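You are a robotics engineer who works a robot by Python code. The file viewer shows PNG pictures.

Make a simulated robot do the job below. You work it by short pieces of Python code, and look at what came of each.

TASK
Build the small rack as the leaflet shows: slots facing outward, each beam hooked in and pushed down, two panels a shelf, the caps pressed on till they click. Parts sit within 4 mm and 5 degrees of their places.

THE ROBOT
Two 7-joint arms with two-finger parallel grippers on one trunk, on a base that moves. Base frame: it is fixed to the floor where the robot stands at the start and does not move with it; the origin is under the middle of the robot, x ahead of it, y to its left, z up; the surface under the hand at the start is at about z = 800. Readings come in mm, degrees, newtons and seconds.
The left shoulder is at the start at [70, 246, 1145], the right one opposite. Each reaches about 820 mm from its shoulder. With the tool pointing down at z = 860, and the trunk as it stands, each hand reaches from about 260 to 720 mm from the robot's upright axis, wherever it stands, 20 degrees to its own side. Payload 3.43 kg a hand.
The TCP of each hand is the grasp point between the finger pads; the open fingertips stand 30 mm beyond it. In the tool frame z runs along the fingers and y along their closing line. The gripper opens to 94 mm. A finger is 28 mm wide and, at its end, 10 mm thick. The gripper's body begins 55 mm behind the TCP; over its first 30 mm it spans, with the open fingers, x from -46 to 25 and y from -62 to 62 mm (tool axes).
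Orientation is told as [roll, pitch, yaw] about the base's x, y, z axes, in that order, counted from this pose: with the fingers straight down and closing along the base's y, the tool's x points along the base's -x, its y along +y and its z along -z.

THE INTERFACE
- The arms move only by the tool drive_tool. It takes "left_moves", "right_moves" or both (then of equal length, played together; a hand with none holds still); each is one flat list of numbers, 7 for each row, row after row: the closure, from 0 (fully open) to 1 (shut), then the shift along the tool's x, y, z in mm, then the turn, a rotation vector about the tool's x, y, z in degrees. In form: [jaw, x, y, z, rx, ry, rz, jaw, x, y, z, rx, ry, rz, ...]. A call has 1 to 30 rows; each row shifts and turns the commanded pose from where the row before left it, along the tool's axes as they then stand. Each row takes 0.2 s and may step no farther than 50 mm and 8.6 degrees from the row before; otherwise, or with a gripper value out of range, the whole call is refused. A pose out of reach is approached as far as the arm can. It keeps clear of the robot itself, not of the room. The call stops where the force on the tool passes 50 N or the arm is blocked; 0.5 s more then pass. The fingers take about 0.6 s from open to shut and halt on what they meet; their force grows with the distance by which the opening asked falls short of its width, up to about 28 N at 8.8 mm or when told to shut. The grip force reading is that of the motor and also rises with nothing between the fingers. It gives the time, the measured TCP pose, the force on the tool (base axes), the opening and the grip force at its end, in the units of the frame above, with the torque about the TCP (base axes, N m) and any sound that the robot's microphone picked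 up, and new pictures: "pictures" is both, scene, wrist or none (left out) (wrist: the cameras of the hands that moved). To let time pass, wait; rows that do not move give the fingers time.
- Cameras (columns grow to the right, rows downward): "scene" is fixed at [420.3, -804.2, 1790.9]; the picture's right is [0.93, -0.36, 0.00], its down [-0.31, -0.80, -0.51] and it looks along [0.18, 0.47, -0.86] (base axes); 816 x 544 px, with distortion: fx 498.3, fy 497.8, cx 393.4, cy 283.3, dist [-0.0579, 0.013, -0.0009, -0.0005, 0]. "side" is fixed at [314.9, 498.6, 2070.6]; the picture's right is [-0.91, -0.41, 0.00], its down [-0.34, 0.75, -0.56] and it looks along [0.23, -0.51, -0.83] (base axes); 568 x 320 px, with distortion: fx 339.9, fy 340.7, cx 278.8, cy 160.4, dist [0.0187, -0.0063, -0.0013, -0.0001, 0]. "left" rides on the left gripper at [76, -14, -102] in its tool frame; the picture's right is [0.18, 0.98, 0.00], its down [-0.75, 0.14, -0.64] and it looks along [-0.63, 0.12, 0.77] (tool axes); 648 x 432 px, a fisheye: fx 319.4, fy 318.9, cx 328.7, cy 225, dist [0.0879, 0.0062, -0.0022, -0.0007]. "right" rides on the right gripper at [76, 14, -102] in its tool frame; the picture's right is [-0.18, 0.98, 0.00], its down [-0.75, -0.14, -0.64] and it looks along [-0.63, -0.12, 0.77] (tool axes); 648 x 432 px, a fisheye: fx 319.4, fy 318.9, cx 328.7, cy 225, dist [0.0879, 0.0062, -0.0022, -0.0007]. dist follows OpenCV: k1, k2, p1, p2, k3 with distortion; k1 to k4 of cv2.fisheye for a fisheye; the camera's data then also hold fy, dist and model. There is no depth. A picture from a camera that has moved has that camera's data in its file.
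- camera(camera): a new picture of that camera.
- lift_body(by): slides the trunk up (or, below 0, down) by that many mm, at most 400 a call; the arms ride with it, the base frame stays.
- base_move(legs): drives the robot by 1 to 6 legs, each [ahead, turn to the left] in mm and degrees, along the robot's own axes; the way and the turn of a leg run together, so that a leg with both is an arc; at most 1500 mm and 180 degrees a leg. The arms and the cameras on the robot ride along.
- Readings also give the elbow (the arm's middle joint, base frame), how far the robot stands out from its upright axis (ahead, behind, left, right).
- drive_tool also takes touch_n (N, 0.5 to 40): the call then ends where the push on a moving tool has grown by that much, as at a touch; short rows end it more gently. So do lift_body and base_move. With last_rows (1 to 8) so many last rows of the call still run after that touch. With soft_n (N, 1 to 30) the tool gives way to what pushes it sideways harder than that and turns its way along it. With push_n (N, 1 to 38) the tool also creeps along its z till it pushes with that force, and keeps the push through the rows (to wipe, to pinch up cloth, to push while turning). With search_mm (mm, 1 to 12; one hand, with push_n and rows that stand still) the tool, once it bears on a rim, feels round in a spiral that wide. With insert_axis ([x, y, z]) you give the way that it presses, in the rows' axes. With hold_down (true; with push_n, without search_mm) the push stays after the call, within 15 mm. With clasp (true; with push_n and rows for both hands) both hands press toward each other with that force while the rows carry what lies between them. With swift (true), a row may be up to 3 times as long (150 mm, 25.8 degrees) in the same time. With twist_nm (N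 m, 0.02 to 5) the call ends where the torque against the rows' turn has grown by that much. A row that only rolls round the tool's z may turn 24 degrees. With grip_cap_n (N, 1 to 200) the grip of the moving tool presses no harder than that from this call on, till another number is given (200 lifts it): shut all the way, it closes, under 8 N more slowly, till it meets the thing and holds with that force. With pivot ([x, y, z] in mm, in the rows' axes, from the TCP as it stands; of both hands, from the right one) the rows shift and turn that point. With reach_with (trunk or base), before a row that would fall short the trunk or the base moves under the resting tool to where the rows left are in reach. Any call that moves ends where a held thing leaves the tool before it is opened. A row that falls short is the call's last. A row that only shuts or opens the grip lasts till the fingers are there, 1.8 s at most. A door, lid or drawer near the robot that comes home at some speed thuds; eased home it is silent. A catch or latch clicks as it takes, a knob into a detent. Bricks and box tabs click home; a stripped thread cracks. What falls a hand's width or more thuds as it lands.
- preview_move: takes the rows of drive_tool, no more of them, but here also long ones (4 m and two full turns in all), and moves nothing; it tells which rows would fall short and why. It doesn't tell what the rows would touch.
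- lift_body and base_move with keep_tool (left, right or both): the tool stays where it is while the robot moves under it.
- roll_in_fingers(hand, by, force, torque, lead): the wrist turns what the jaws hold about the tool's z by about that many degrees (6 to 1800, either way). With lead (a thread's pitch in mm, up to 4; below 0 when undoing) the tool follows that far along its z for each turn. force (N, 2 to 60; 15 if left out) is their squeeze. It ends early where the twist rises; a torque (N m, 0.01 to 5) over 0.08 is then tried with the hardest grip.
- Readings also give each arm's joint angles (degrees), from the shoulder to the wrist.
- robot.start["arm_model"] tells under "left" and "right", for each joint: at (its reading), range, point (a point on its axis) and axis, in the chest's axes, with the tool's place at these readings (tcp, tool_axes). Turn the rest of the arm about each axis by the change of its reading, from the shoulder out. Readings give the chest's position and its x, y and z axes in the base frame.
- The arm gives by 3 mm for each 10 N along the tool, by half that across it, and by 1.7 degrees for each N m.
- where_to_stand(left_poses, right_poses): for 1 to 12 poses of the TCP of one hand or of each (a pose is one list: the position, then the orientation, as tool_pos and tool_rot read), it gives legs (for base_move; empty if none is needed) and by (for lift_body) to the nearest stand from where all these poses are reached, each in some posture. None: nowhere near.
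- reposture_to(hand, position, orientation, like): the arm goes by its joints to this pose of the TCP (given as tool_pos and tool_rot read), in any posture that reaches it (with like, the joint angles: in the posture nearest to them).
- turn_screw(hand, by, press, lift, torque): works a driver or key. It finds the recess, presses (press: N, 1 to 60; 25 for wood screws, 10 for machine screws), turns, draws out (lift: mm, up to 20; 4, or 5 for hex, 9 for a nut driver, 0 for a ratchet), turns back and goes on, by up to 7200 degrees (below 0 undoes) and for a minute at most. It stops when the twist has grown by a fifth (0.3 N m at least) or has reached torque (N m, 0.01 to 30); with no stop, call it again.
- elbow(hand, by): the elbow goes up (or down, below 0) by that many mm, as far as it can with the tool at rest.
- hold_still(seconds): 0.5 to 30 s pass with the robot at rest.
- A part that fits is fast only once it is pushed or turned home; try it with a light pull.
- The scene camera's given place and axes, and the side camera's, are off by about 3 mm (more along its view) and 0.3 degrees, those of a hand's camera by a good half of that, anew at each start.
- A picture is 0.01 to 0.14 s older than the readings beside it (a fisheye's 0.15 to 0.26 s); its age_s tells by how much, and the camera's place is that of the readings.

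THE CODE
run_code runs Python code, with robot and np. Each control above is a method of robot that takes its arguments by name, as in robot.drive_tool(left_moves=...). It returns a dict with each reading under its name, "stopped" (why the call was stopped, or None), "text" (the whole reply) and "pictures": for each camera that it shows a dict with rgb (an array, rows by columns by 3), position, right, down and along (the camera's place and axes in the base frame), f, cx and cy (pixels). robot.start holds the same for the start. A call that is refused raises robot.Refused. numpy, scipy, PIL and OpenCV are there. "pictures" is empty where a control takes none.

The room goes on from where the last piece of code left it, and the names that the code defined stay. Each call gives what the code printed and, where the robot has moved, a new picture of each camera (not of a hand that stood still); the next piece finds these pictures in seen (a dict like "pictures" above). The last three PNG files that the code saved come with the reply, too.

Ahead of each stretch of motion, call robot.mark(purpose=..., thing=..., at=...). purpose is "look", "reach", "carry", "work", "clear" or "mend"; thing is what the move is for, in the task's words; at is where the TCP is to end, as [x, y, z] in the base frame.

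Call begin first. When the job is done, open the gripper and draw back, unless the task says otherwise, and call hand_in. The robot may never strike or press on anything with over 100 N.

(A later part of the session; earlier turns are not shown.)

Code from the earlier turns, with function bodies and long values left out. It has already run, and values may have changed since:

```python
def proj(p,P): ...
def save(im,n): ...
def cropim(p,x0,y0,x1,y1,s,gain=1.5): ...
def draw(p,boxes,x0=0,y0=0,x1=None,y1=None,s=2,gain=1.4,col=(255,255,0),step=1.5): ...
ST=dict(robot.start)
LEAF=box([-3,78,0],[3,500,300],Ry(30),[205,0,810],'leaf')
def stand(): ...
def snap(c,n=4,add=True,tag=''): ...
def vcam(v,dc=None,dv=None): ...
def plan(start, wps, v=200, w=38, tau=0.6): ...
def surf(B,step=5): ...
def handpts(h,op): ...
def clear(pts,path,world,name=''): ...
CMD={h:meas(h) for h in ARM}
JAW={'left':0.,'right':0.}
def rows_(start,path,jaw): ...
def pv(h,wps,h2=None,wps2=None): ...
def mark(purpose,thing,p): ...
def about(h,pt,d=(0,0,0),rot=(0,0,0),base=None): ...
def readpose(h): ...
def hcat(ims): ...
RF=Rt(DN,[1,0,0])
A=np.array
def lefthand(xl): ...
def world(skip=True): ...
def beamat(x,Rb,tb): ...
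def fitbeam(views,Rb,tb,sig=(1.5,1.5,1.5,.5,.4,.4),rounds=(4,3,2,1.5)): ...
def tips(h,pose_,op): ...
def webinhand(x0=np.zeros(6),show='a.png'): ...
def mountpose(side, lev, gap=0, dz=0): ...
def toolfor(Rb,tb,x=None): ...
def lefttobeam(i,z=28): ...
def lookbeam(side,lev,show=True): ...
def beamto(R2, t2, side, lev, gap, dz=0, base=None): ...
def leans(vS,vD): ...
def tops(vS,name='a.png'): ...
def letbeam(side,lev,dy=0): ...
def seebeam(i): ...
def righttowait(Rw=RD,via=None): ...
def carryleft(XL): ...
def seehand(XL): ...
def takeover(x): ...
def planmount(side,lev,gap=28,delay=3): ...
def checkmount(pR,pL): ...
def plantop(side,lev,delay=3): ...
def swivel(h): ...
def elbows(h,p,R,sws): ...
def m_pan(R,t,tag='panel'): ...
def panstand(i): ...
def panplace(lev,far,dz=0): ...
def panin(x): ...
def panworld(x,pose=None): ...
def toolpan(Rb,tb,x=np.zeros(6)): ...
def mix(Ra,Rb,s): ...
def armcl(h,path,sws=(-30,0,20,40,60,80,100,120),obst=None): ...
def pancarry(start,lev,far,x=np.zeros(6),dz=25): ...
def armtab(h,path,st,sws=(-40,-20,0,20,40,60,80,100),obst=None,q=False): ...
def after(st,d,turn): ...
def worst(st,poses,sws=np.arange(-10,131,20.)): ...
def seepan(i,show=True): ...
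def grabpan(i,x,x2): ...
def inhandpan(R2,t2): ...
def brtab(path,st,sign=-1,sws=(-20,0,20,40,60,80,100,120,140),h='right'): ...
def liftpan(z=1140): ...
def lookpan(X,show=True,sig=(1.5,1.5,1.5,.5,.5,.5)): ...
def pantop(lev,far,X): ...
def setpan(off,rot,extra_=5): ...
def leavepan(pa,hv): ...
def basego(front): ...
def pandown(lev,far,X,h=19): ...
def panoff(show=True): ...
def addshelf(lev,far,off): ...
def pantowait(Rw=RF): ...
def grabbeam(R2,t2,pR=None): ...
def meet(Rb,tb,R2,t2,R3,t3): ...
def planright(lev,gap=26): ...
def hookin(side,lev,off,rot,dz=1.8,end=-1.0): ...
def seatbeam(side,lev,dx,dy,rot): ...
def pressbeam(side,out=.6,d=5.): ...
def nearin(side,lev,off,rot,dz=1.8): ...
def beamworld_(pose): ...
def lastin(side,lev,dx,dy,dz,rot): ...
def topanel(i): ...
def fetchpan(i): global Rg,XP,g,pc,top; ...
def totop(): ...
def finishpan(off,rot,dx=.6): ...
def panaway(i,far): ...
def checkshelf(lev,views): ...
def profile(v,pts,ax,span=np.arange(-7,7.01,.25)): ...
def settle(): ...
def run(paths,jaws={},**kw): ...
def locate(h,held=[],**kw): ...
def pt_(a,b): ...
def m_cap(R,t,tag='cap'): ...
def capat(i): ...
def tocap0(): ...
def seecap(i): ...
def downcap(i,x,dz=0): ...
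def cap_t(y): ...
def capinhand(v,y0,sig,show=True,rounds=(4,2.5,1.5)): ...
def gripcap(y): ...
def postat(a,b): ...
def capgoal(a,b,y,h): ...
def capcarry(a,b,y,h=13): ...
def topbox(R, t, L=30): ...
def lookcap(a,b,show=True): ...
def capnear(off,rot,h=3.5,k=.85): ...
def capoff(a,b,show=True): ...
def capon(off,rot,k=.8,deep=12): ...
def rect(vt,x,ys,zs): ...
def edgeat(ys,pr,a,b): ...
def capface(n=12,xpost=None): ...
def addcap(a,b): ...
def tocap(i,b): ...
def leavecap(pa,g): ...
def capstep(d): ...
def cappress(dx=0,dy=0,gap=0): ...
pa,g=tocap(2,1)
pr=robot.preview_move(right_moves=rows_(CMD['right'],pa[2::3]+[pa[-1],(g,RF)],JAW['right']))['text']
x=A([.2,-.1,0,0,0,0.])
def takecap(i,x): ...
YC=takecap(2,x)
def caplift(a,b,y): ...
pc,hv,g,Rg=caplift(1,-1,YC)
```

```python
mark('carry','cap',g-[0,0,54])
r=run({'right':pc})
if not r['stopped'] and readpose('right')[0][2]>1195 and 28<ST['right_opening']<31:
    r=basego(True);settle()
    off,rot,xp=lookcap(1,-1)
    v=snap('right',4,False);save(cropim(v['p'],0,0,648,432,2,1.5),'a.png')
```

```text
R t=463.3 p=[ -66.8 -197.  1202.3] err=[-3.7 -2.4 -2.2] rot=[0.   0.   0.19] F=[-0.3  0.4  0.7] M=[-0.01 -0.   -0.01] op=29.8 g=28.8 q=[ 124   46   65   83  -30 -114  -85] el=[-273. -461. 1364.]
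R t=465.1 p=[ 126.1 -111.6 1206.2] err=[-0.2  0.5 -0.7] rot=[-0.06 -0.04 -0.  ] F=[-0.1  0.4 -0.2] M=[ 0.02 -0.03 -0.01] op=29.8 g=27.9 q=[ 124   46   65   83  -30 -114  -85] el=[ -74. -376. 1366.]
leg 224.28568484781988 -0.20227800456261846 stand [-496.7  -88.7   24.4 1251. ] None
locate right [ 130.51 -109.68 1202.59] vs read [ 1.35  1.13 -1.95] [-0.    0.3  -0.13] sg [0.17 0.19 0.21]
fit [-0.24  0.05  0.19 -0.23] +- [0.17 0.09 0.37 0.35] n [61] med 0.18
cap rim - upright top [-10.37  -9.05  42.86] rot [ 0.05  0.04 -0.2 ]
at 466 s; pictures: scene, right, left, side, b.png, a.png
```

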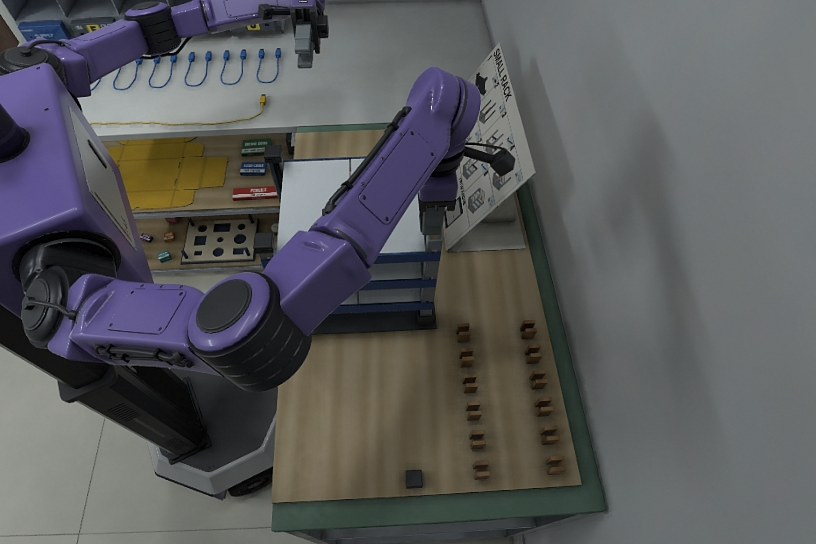

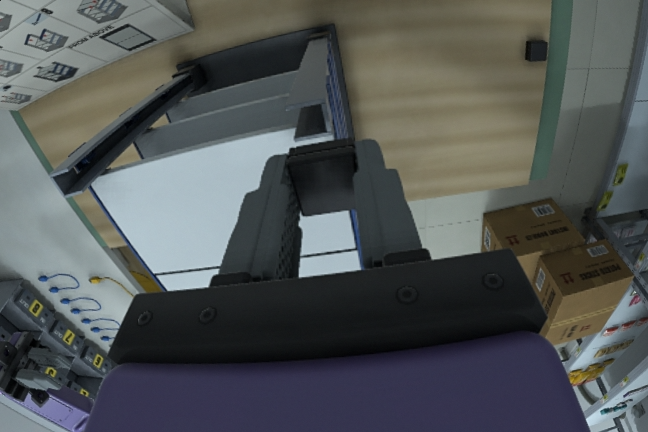

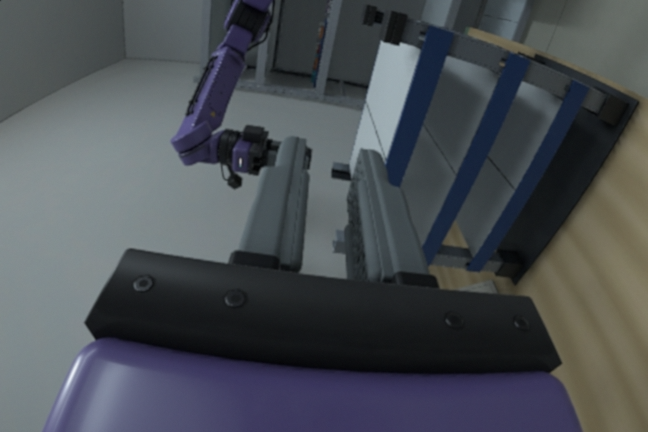

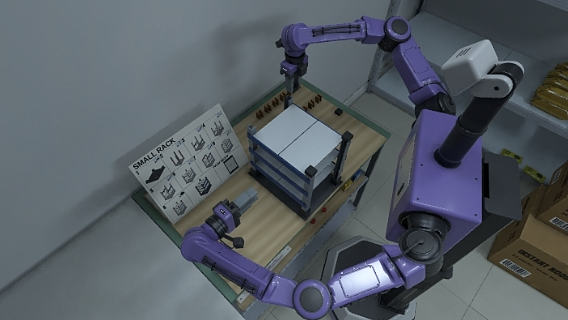

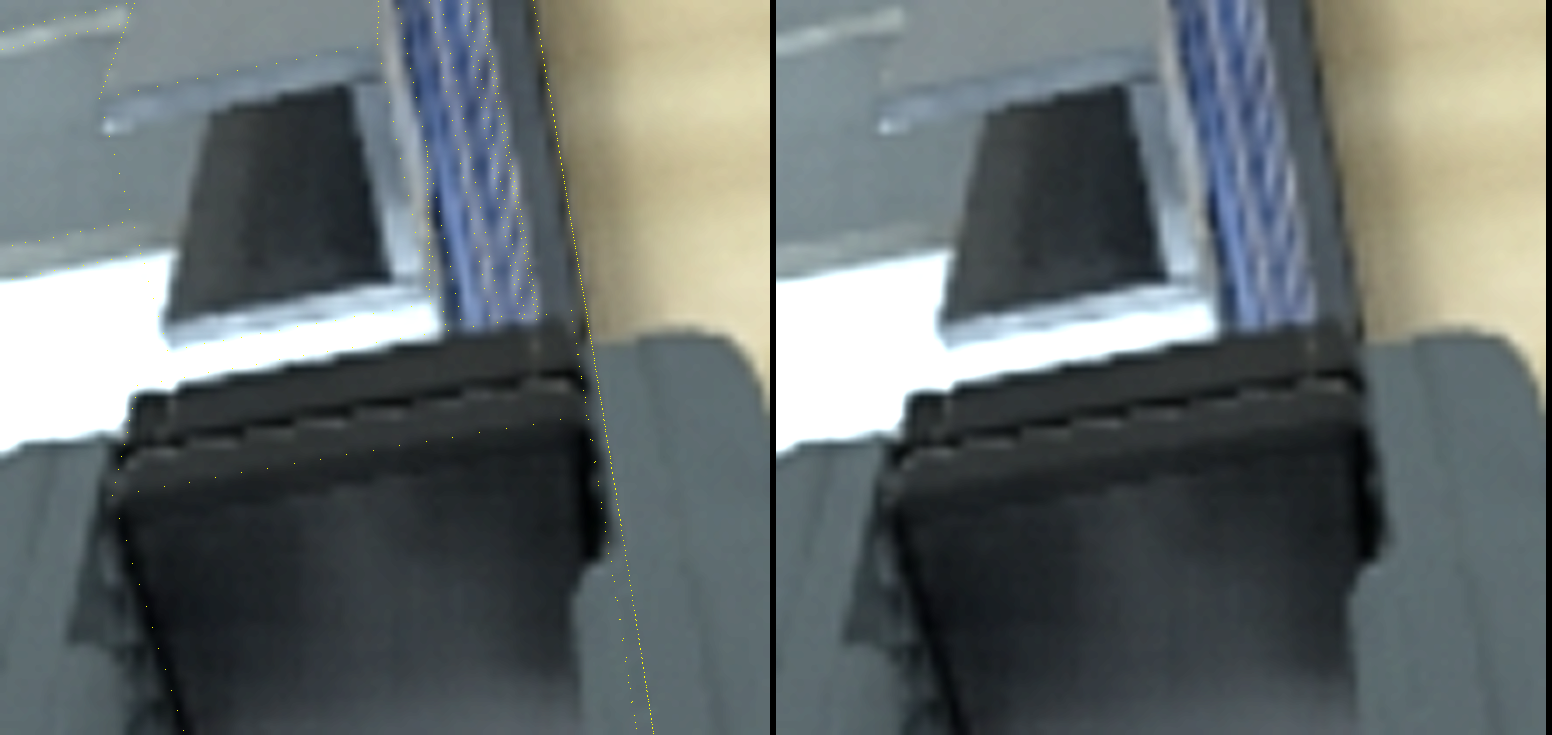

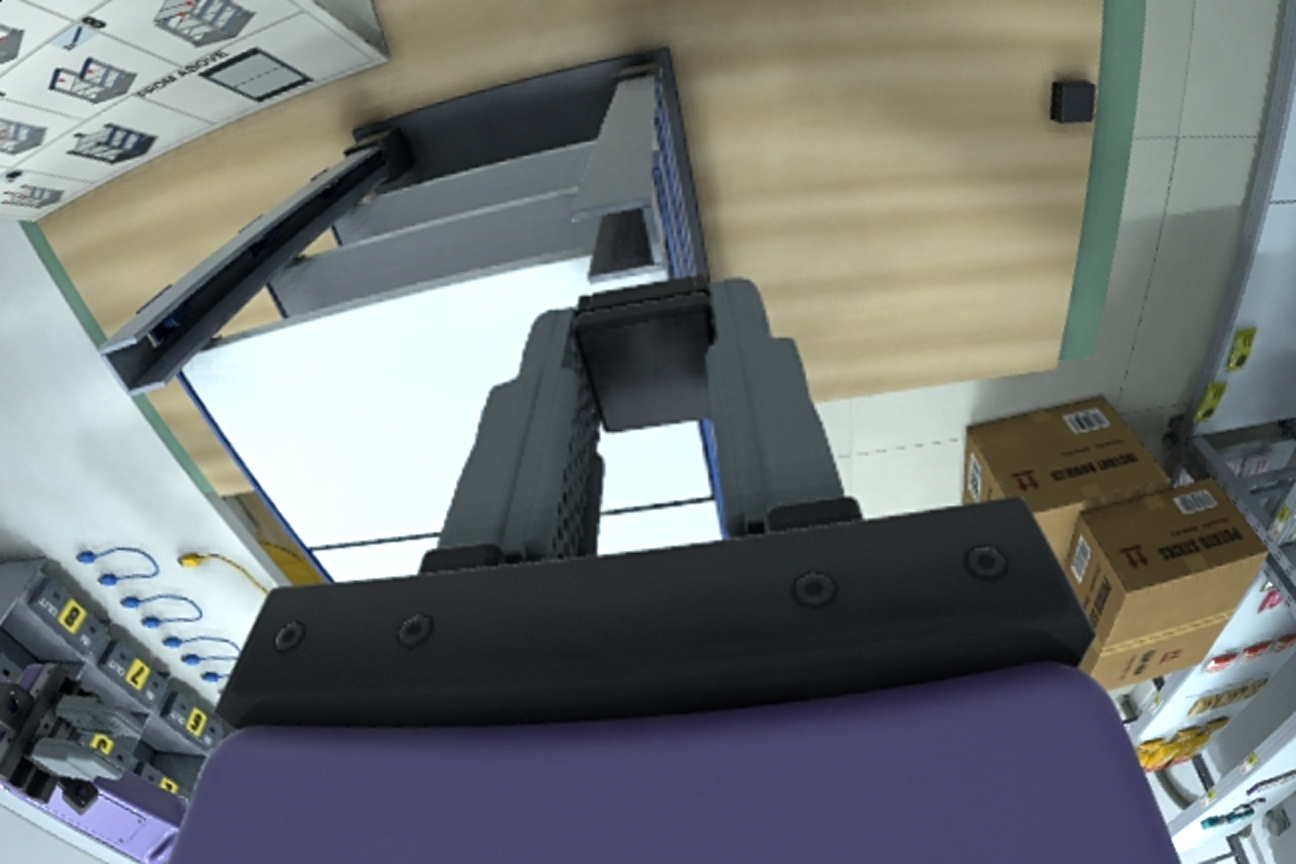

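```python
XPOST=A([xp[0]+.1,xp[1],0,0]);YC=A([-.6,.1,35.7,0,0,0])
off,rot=capoff(1,-1,False)
p,R=CMD['right'];p1,R1=about('right',p+R@YC[:3],[-off[0]-.3,-off[1],0],-A(rot))
r=run({'right':plan(CMD['right'],[(p1-[0,0,14],R1,60),(p1-[0,0,off[2]-5.5],R1,45)],tau=.35)})
off,rot=capoff(1,-1);_=capface(xpost=YC[0]+12-off[0])
```

```text
locate right [ 130.51 -109.67 1202.6 ] vs read [ 1.35  1.15 -1.94] [-0.    0.3  -0.13] sg [0.17 0.19 0.21]
cap rim - upright top [-10.37  -9.14  43.04] rot [ 0.04  0.04 -0.32] by reading [-11.72 -10.29  44.98]
R t=467.2 p=[ 140.3 -101.4 1165.5] err=[-0.3 -0.9  0.4] rot=[ 0.2  -0.1   0.39] F=[ 0.  -1.4  0.1] M=[-0.03  0.01  0.  ] op=29.8 g=28.1 q=[ 119   45   64   82  -35 -108  -89] el=[ -69. -367. 1351.]
locate right [ 139.   -102.54 1168.01] vs read [-1.2  -0.7   1.69] [-0.04  0.14 -0.28] sg [0.37 0.22 0.24]
cap rim - upright top [-1.85 -1.98  8.46] rot [ 0.09 -0.01 -0.01] by reading [-0.65 -1.28  6.76]
seams -12.2 12.35 mid 0.08 outer left (-15.45, 41.4)
upright edges (-13.3, 5.7) (11.0, 37.4)
at 467 s; pictures: scene, right, side, b.png, a.png
```

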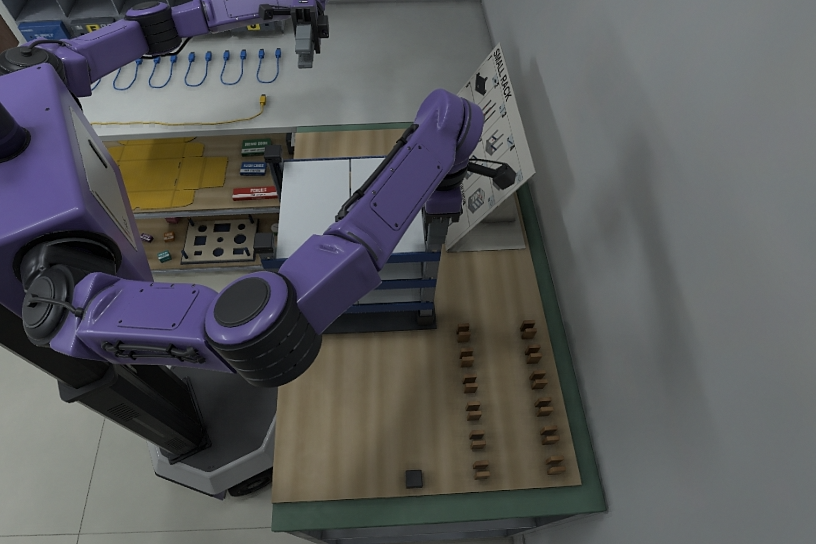

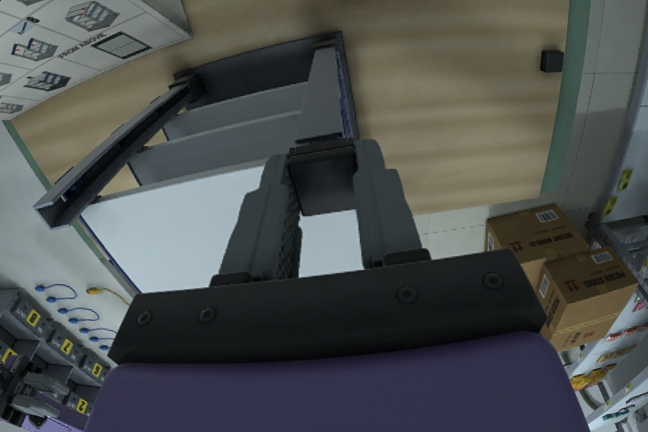

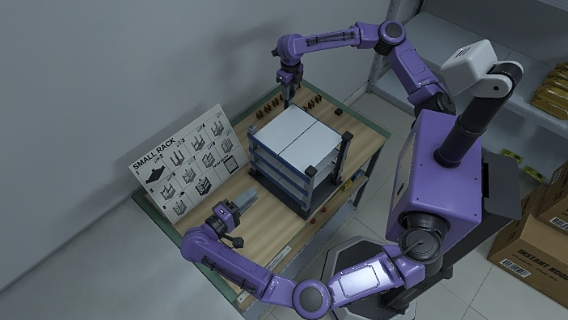

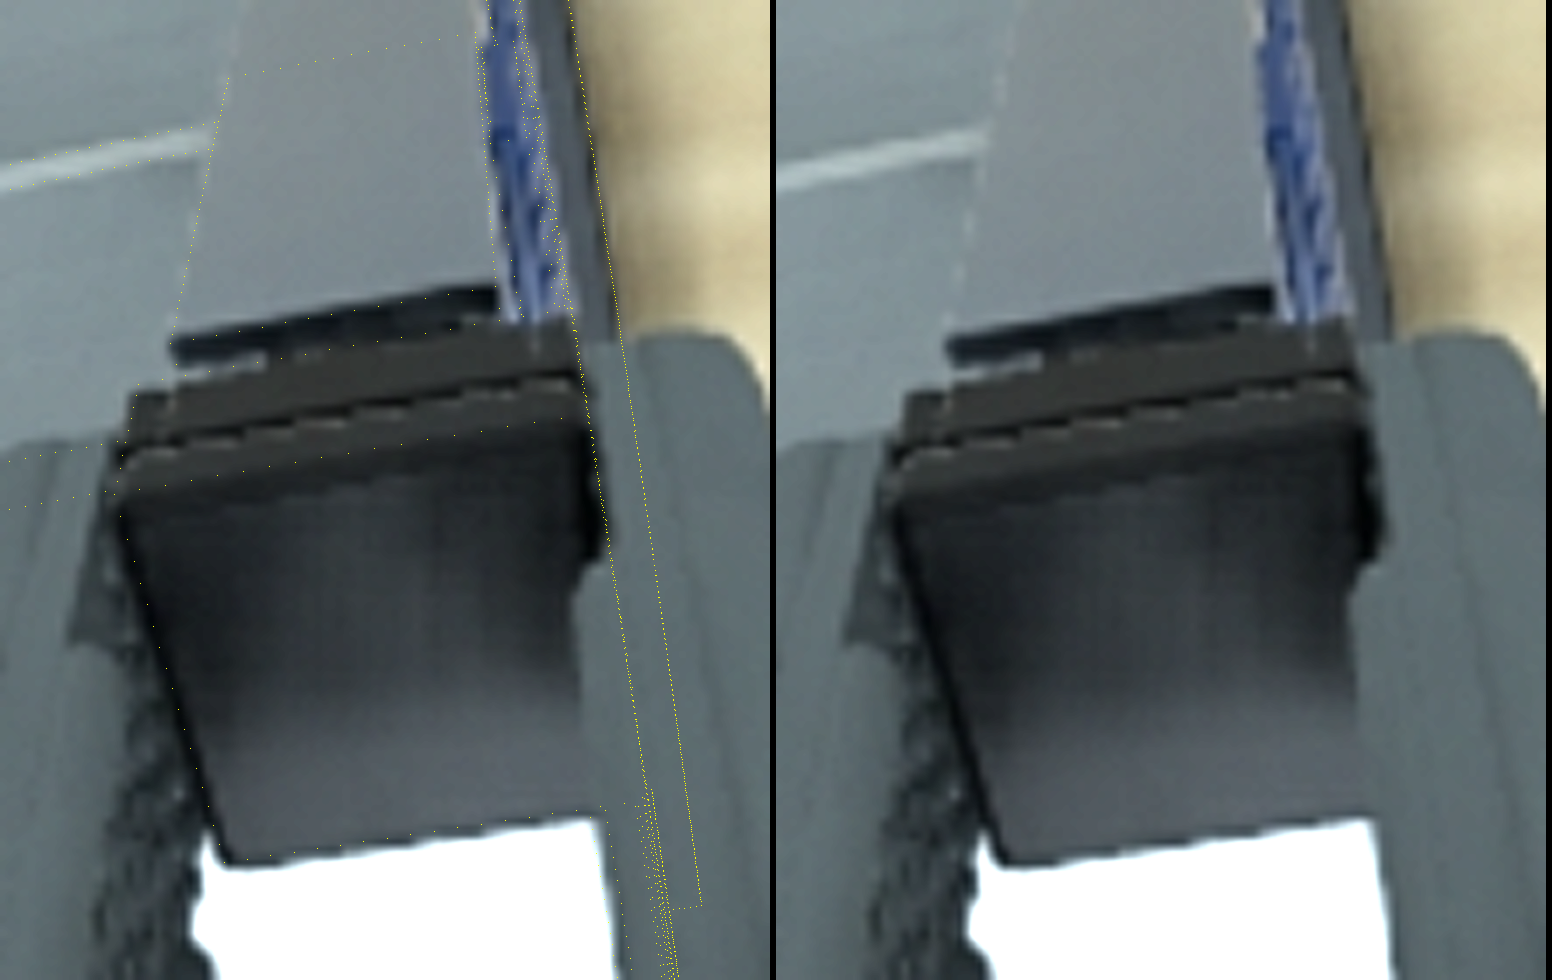

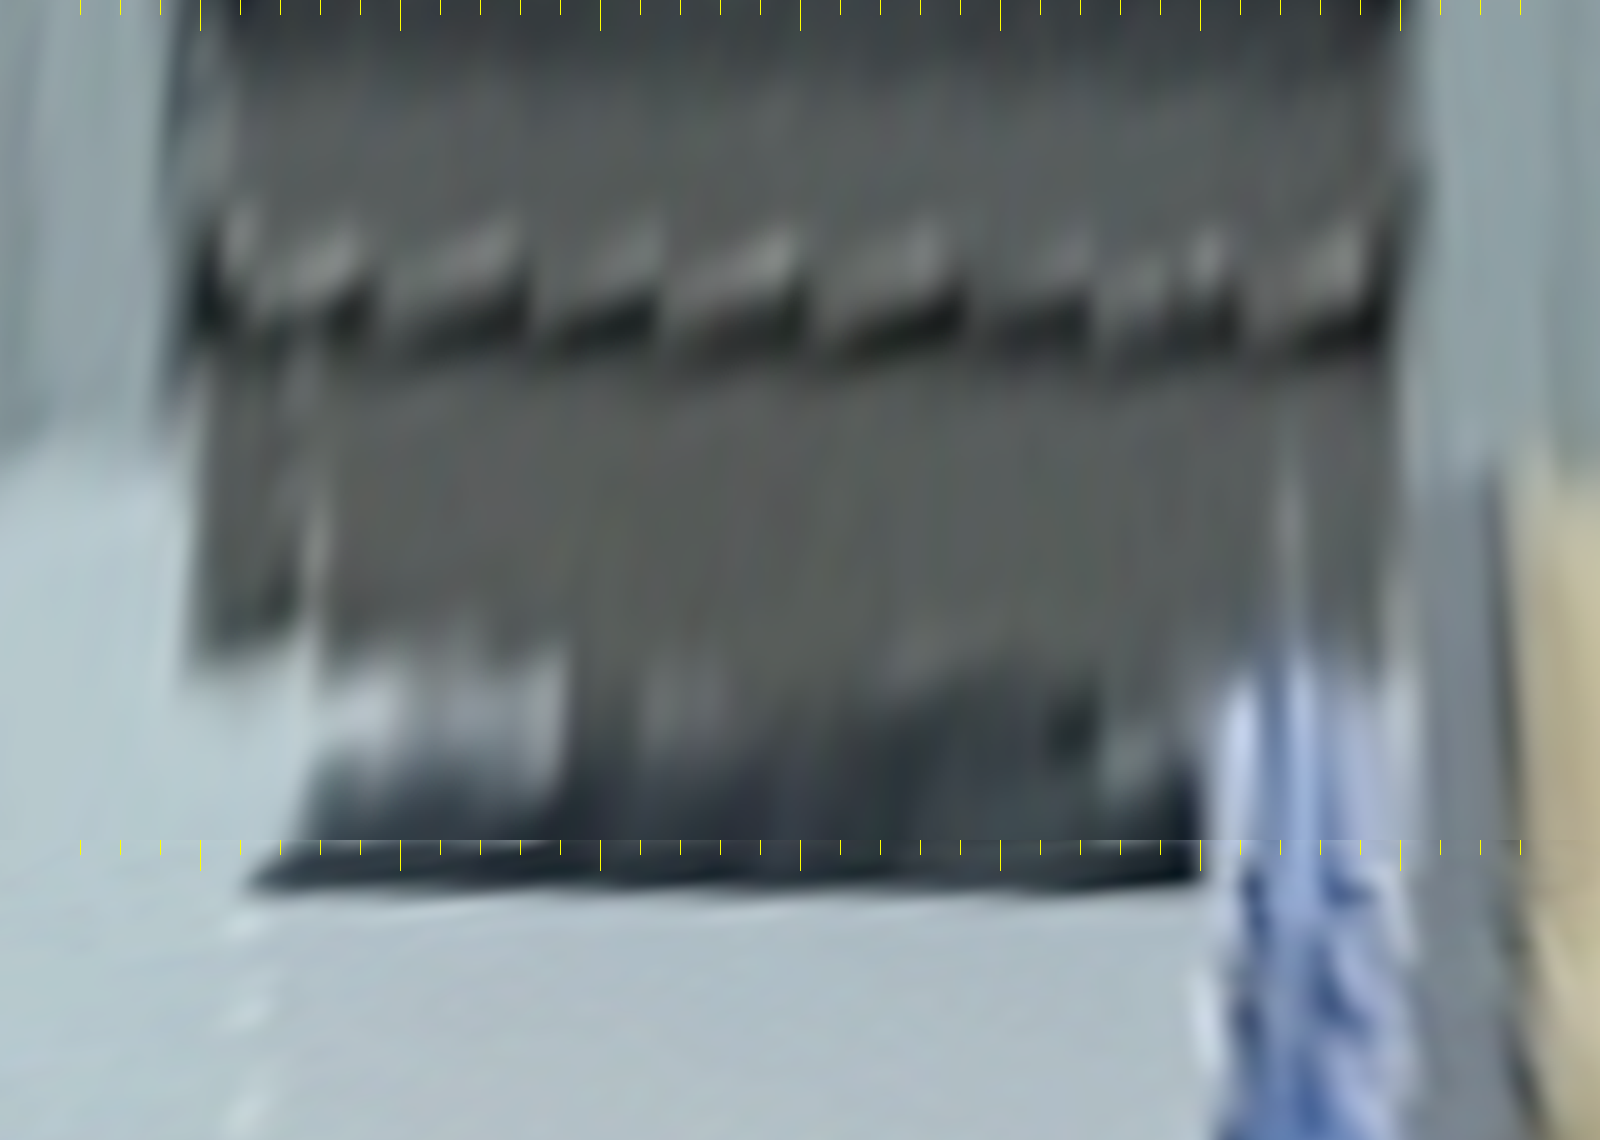

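```python
settle()
off,rot,xp2=lookcap(1,-1,False);print(xp2)
off,rot=capoff(1,-1,False)
o=off-A([xp2[0]-XPOST[0],xp2[1]-XPOST[1],0])*.5;print(o)
r=capstep([-(o[0]+.3)*.7,-o[1]*.7,-(o[2]-2.5)])
off,rot=capoff(1,-1);_=capface(xpost=YC[0]+12-off[0])
```

```text
locate right [ 138.91 -102.24 1166.32] vs read [-1.2  -0.43 -0.05] [-0.    0.15 -0.07] sg [0.35 0.21 0.23]
fit [-0.2   0.03  0.02 -0.19] +- [0.19 0.14 0.39 0.39] n [39] med 0.10
cap rim - upright top [-1.88 -1.64  6.74] rot [ 0.14 -0.01  0.29]
[-0.2   0.03  0.02 -0.19]
locate right [ 138.91 -102.24 1166.31] vs read [-1.2  -0.43 -0.06] [ 0.    0.15 -0.07] sg [0.35 0.21 0.23]
cap rim - upright top [-1.94 -1.65  6.75] rot [ 0.15 -0.01  0.2 ] by reading [-0.75 -1.22  6.81]
[-1.91 -1.64  6.75]
R t=468.4 p=[ 141.6 -100.4 1160.7] err=[ 1.5  0.7 -1.4] rot=[ 0.05 -0.09  0.09] F=[-0.1 -0.1  0.1] M=[-0.01  0.01  0.01] op=29.8 g=27.5 q=[ 119   44   64   82  -35 -108  -89] el=[ -67. -362. 1350.]
locate right [ 140.   -101.18 1162.49] vs read [-1.31 -0.95  0.43] [-0.01  0.15 -0.12] sg [0.26 0.21 0.21]
cap rim - upright top [-0.9  -0.6   2.93] rot [0.14 0.06 0.17] by reading [0.42 0.36 2.5 ]
seams -12.15 12.4 mid 0.13 outer left (-15.45, 42.5)
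upright edges (-11.35, 4.6) (12.4, 37.7)
at 468 s; pictures: scene, right, side, b.png, a.png
```

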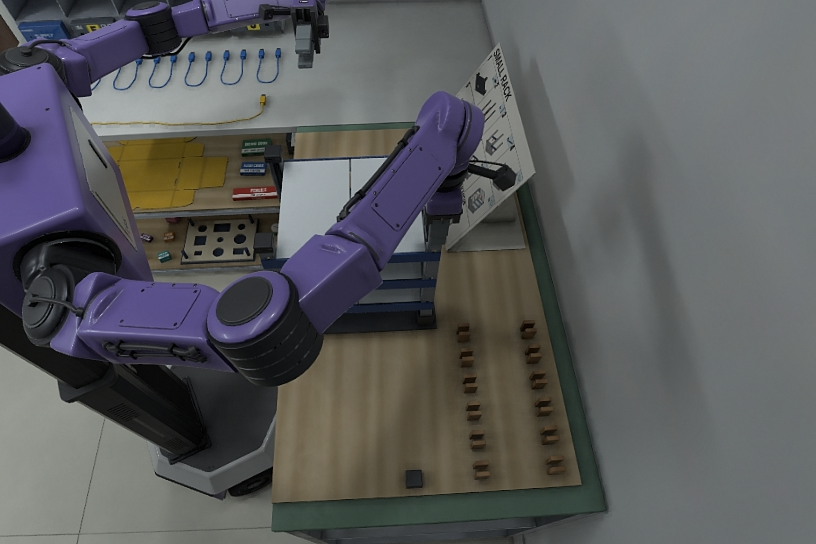

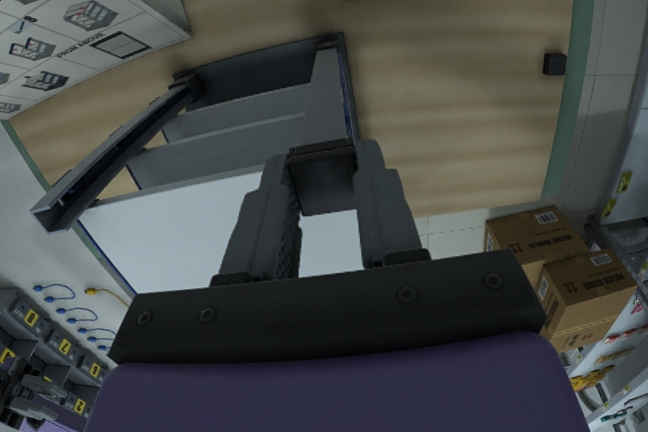

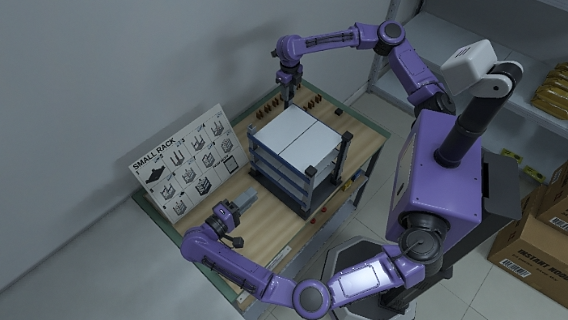

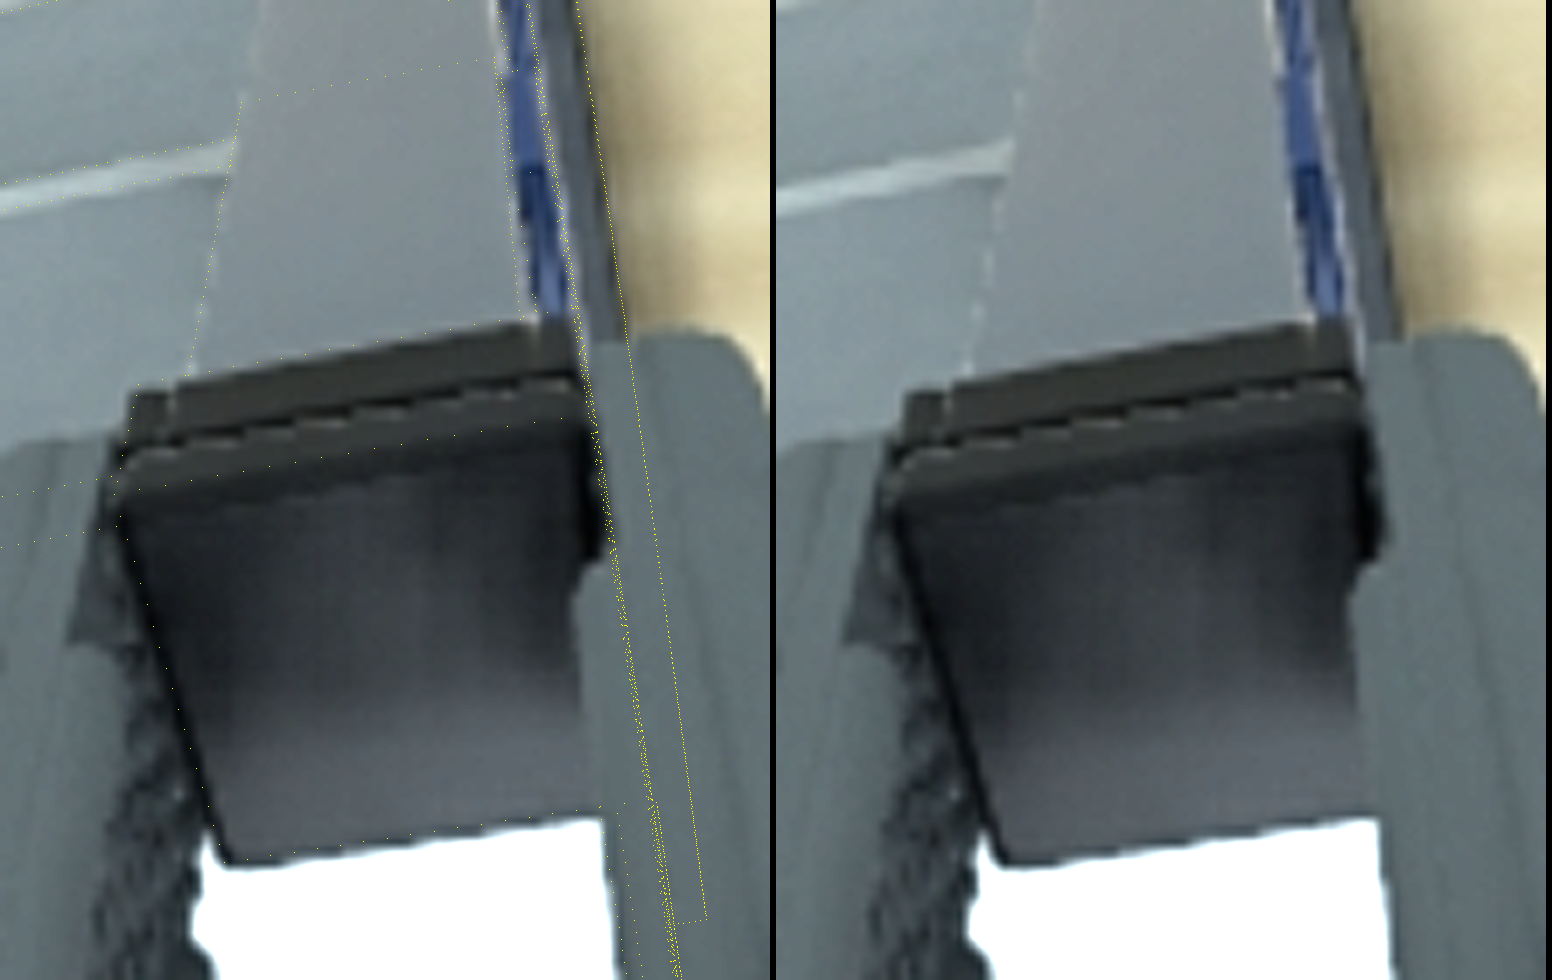

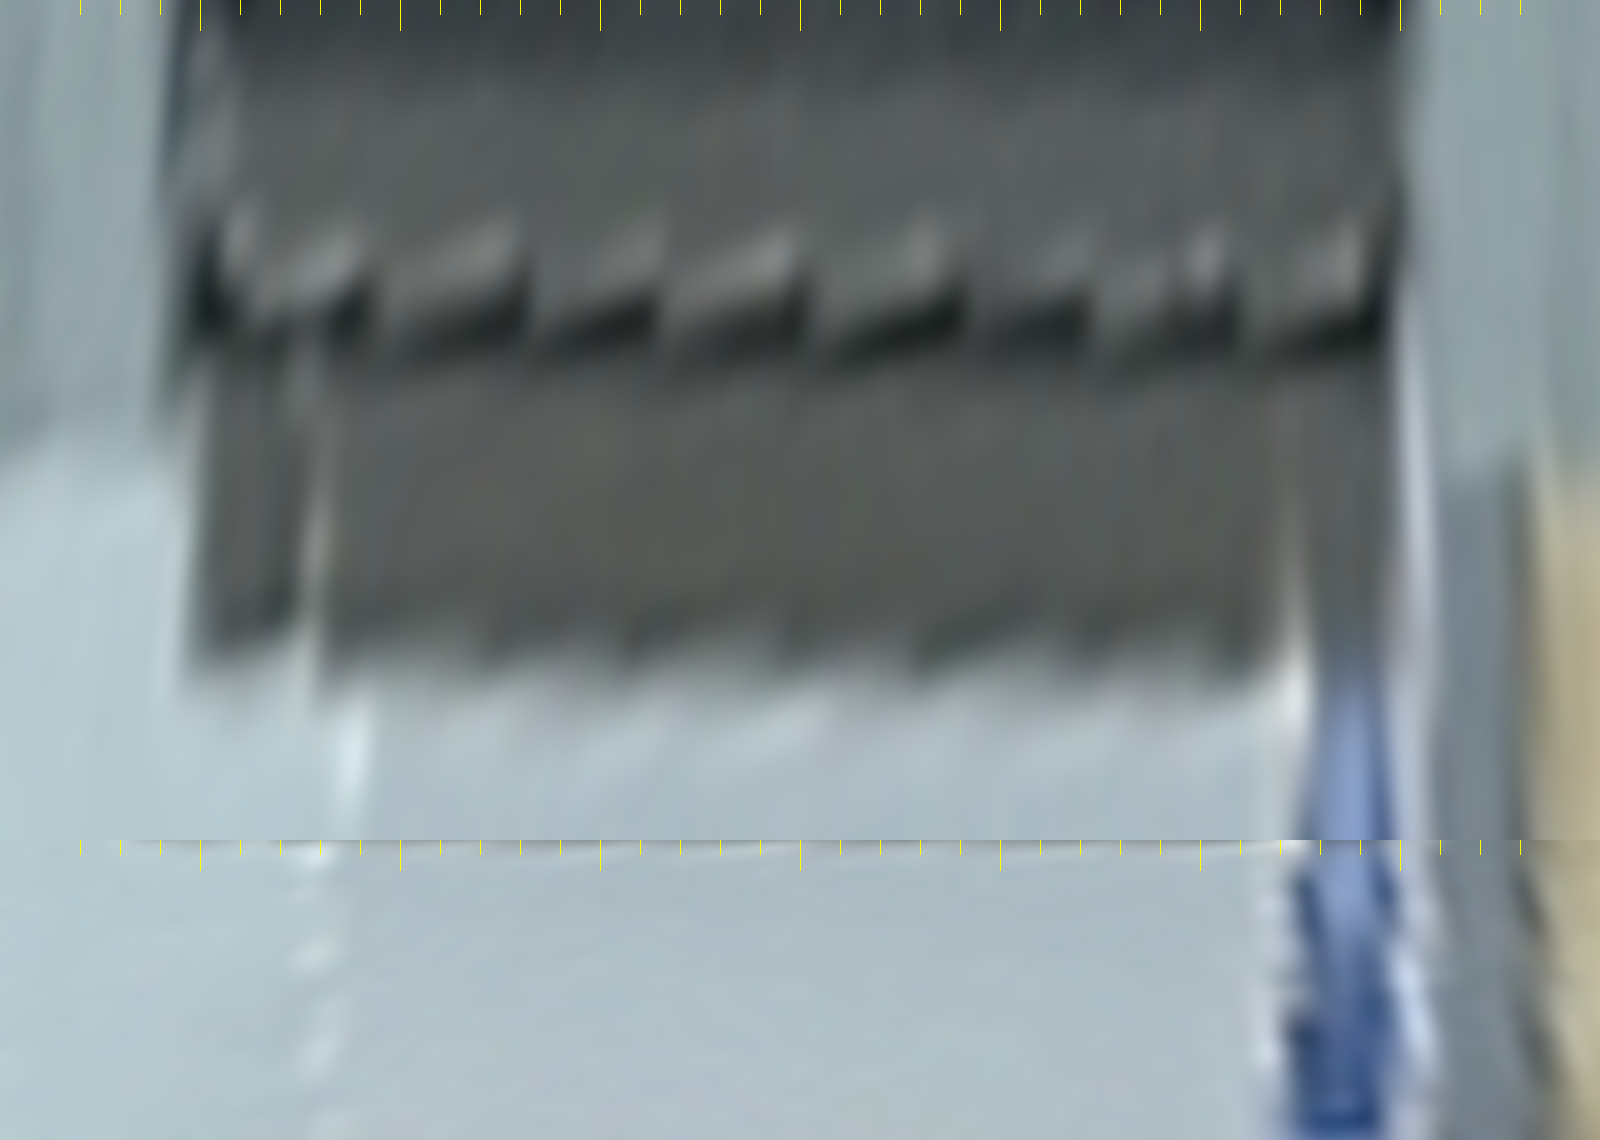

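```python
r=cappress(.55,.45,2.6)
off,rot=capoff(1,-1)
```

```text
R t=470.9 p=[ 142.3  -98.2 1150.9] err=[1.7 2.6 0. ] rot=[-0.34  0.04  0.22] F=[ 0.5 -0.9 -1. ] M=[-0.12  0.02  0.04] op=29.8 g=27.8 q=[ 118   44   64   82  -36 -106  -90] el=[ -64. -365. 1347.]
   >> heard: snap
   >> stopped in row 10 (right hand): the force on the tool changed by as much as was asked; the commanded pose now lies on the row's line, as far along as the tool got
locate right [ 140.73  -99.99 1150.38] vs read [-2.07 -1.69 -1.07] [ 0.07  0.03 -0.1 ] sg [0.17 0.19 0.18]
cap rim - upright top [-0.17  0.42 -9.18] rot [-0.14  0.06  0.23] by reading [ 1.9   2.11 -8.11]
at 471 s; pictures: scene, right, side, b.png
```

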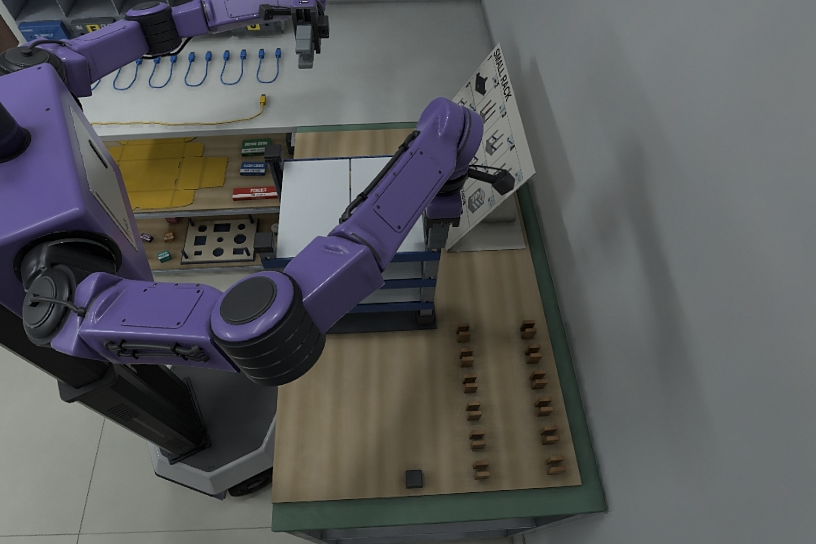

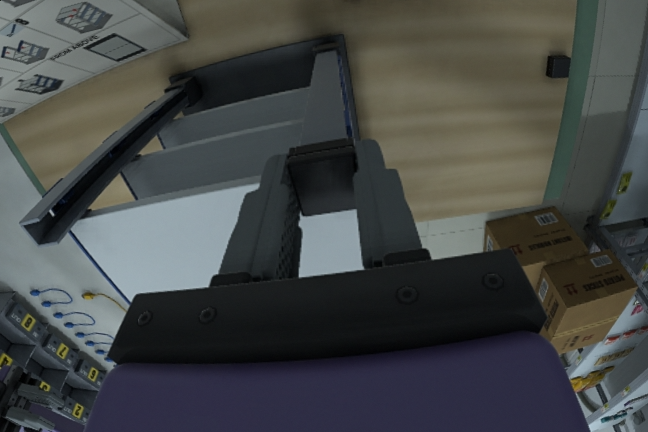

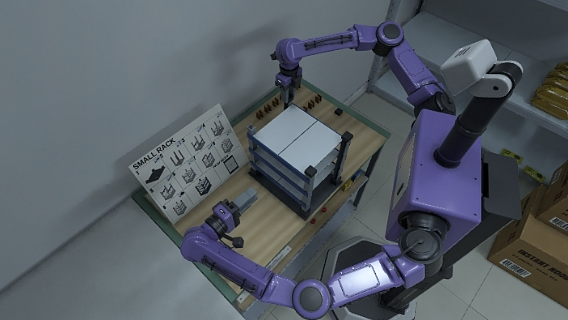

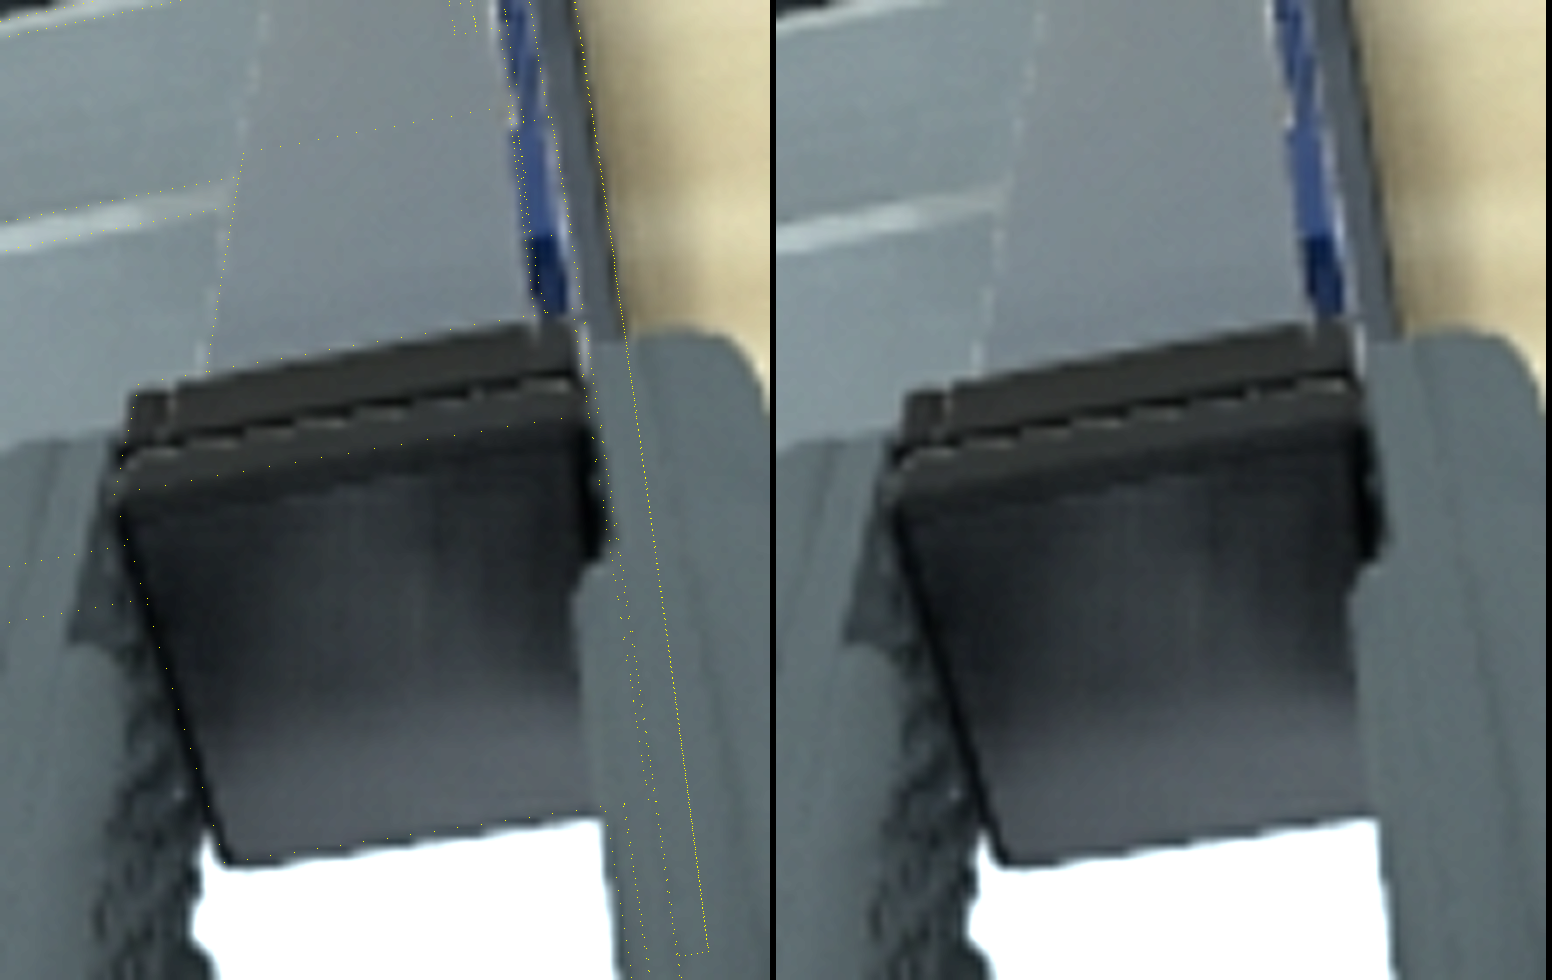

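```python
addcap(1,-1)
pa,g=tocap(3,-1);print(len(pa));clear(handpts('right',46),pa,world(),'hand');pv('right',pa[2::3]+[pa[-1],(g,RF)])
brtab(pa[::2]+[pa[-1],(g,RF)],stand(),sws=(100,120,140))
c0=CMD['right'];CMD['right']=(g,RF);pc_,g_,_R=capcarry(1,1,YC,12);CMD['right']=c0
clear(surf(cap_t(YC)),pc_,world(),'cap');clear(handpts('right',30),pc_,world()+[dict(LEAF,tag='leaf')],'hand');brtab(pc_[9::2]+[pc_[-1]],stand(),sws=(100,120,140))
pv('right',pa[2::3]+[pa[-1],(g,RF)]+pc_[2::3]+[pc_[-1]])
```

```text
17
clear hand 17 {'standing': (10.6, 0, [8.0, 23.0, 30.0]), 'capon': (7.4, 0, [14.0, 23.0, 25.0]), 'cap': (24.7, 16, [-14.0, -23.0, 30.0])}
preview right every row is in reach
[ 141 -100 1154]  51(6)/173  42(1)/173  31(1)/173  best [ 111   46   75   82  -39 -113  -84]
[ 140 -115 1180]  47(6)/199  37(1)/199  27(1)/199  best [ 115   48   73   83  -35 -116  -84]
[ 131 -185 1182]  46(1)/211  26(1)/211  17(1)/211  best [ 124   59   65   91  -35 -116  -88]
[ 115 -259 1135]  33(1)/202  13(1)/202   9(1)/202  best [ 136   71   47  100  -41 -109  -97]
[ 103 -326 1078]   7(1)/212   2(1)/212   5(1)/212  best [ 162   80   14  104  -50 -101 -107]
[  96 -384 1010] -81(1)/237  -3(1)/237   6(1)/237  best [ 163   54  -19  103  -40  -59 -140]
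[  92 -423  948] -14(1)/265  -3(1)/265  12(1)/265  best [ 157   61  -20   98  -47  -53 -145]
[  92 -430  899] -20(3)/232  13(1)/232  24(1)/232  best [ 145   66  -13   93  -51  -49 -146]
[  92 -433  878] -31(3)/212  28(1)/212  25(7)/212  best [ 142   83    2   91  -67  -63 -137]
[  92 -433  878] -31(3)/212  28(1)/212  25(7)/212  best [ 142   83    2   91  -67  -63 -137]
[  92 -433  844] -14(3)/178  33(7)/178  25(7)/178  best [ 104   83   37   87  -70  -60 -138]
clear cap 21 {'cap': (-4.6, 0, [-10.0, 9.0, 36.0]), 'standing': (12.0, 20, [-10.0, 9.0, 36.0])}
clear hand 21 {'cap': (-0.3, 0, [-14.0, 15.0, 25.0]), 'standing': (18.0, 20, [-3.0, 15.0, 30.0])}
[ 125 -252 1137]  38(1)/199  17(1)/199  12(1)/199  best [ 132   69   52   97  -41 -109  -97]
[ 136 -184 1190]  45(1)/219  26(1)/219  18(1)/219  best [ 124   58   65   89  -33 -117  -88]
[ 140 -101 1206]  44(6)/221  37(1)/225  27(1)/225  best [ 116   45   75   79  -32 -120  -82]
[ 141  -12 1207]  42(6)/214  47(1)/228  38(1)/235  best [ 123   25   58   65  -22 -108  -89]
[ 141   70 1197]  34(2)/170  31(2)/192  27(2)/207  best [ 106   11   83   44  -34 -122  -80]
[ 142   99 1175]  26(2)/144  24(2)/160  21(2)/173  best [ 103    4   83   34  -36 -120  -84]
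[ 142   99 1172]  26(2)/142  24(2)/159  21(2)/171  best [ 103    4   83   34  -37 -120  -84]
preview right every row is in reach
at 471 s; pictures: scene, side
```

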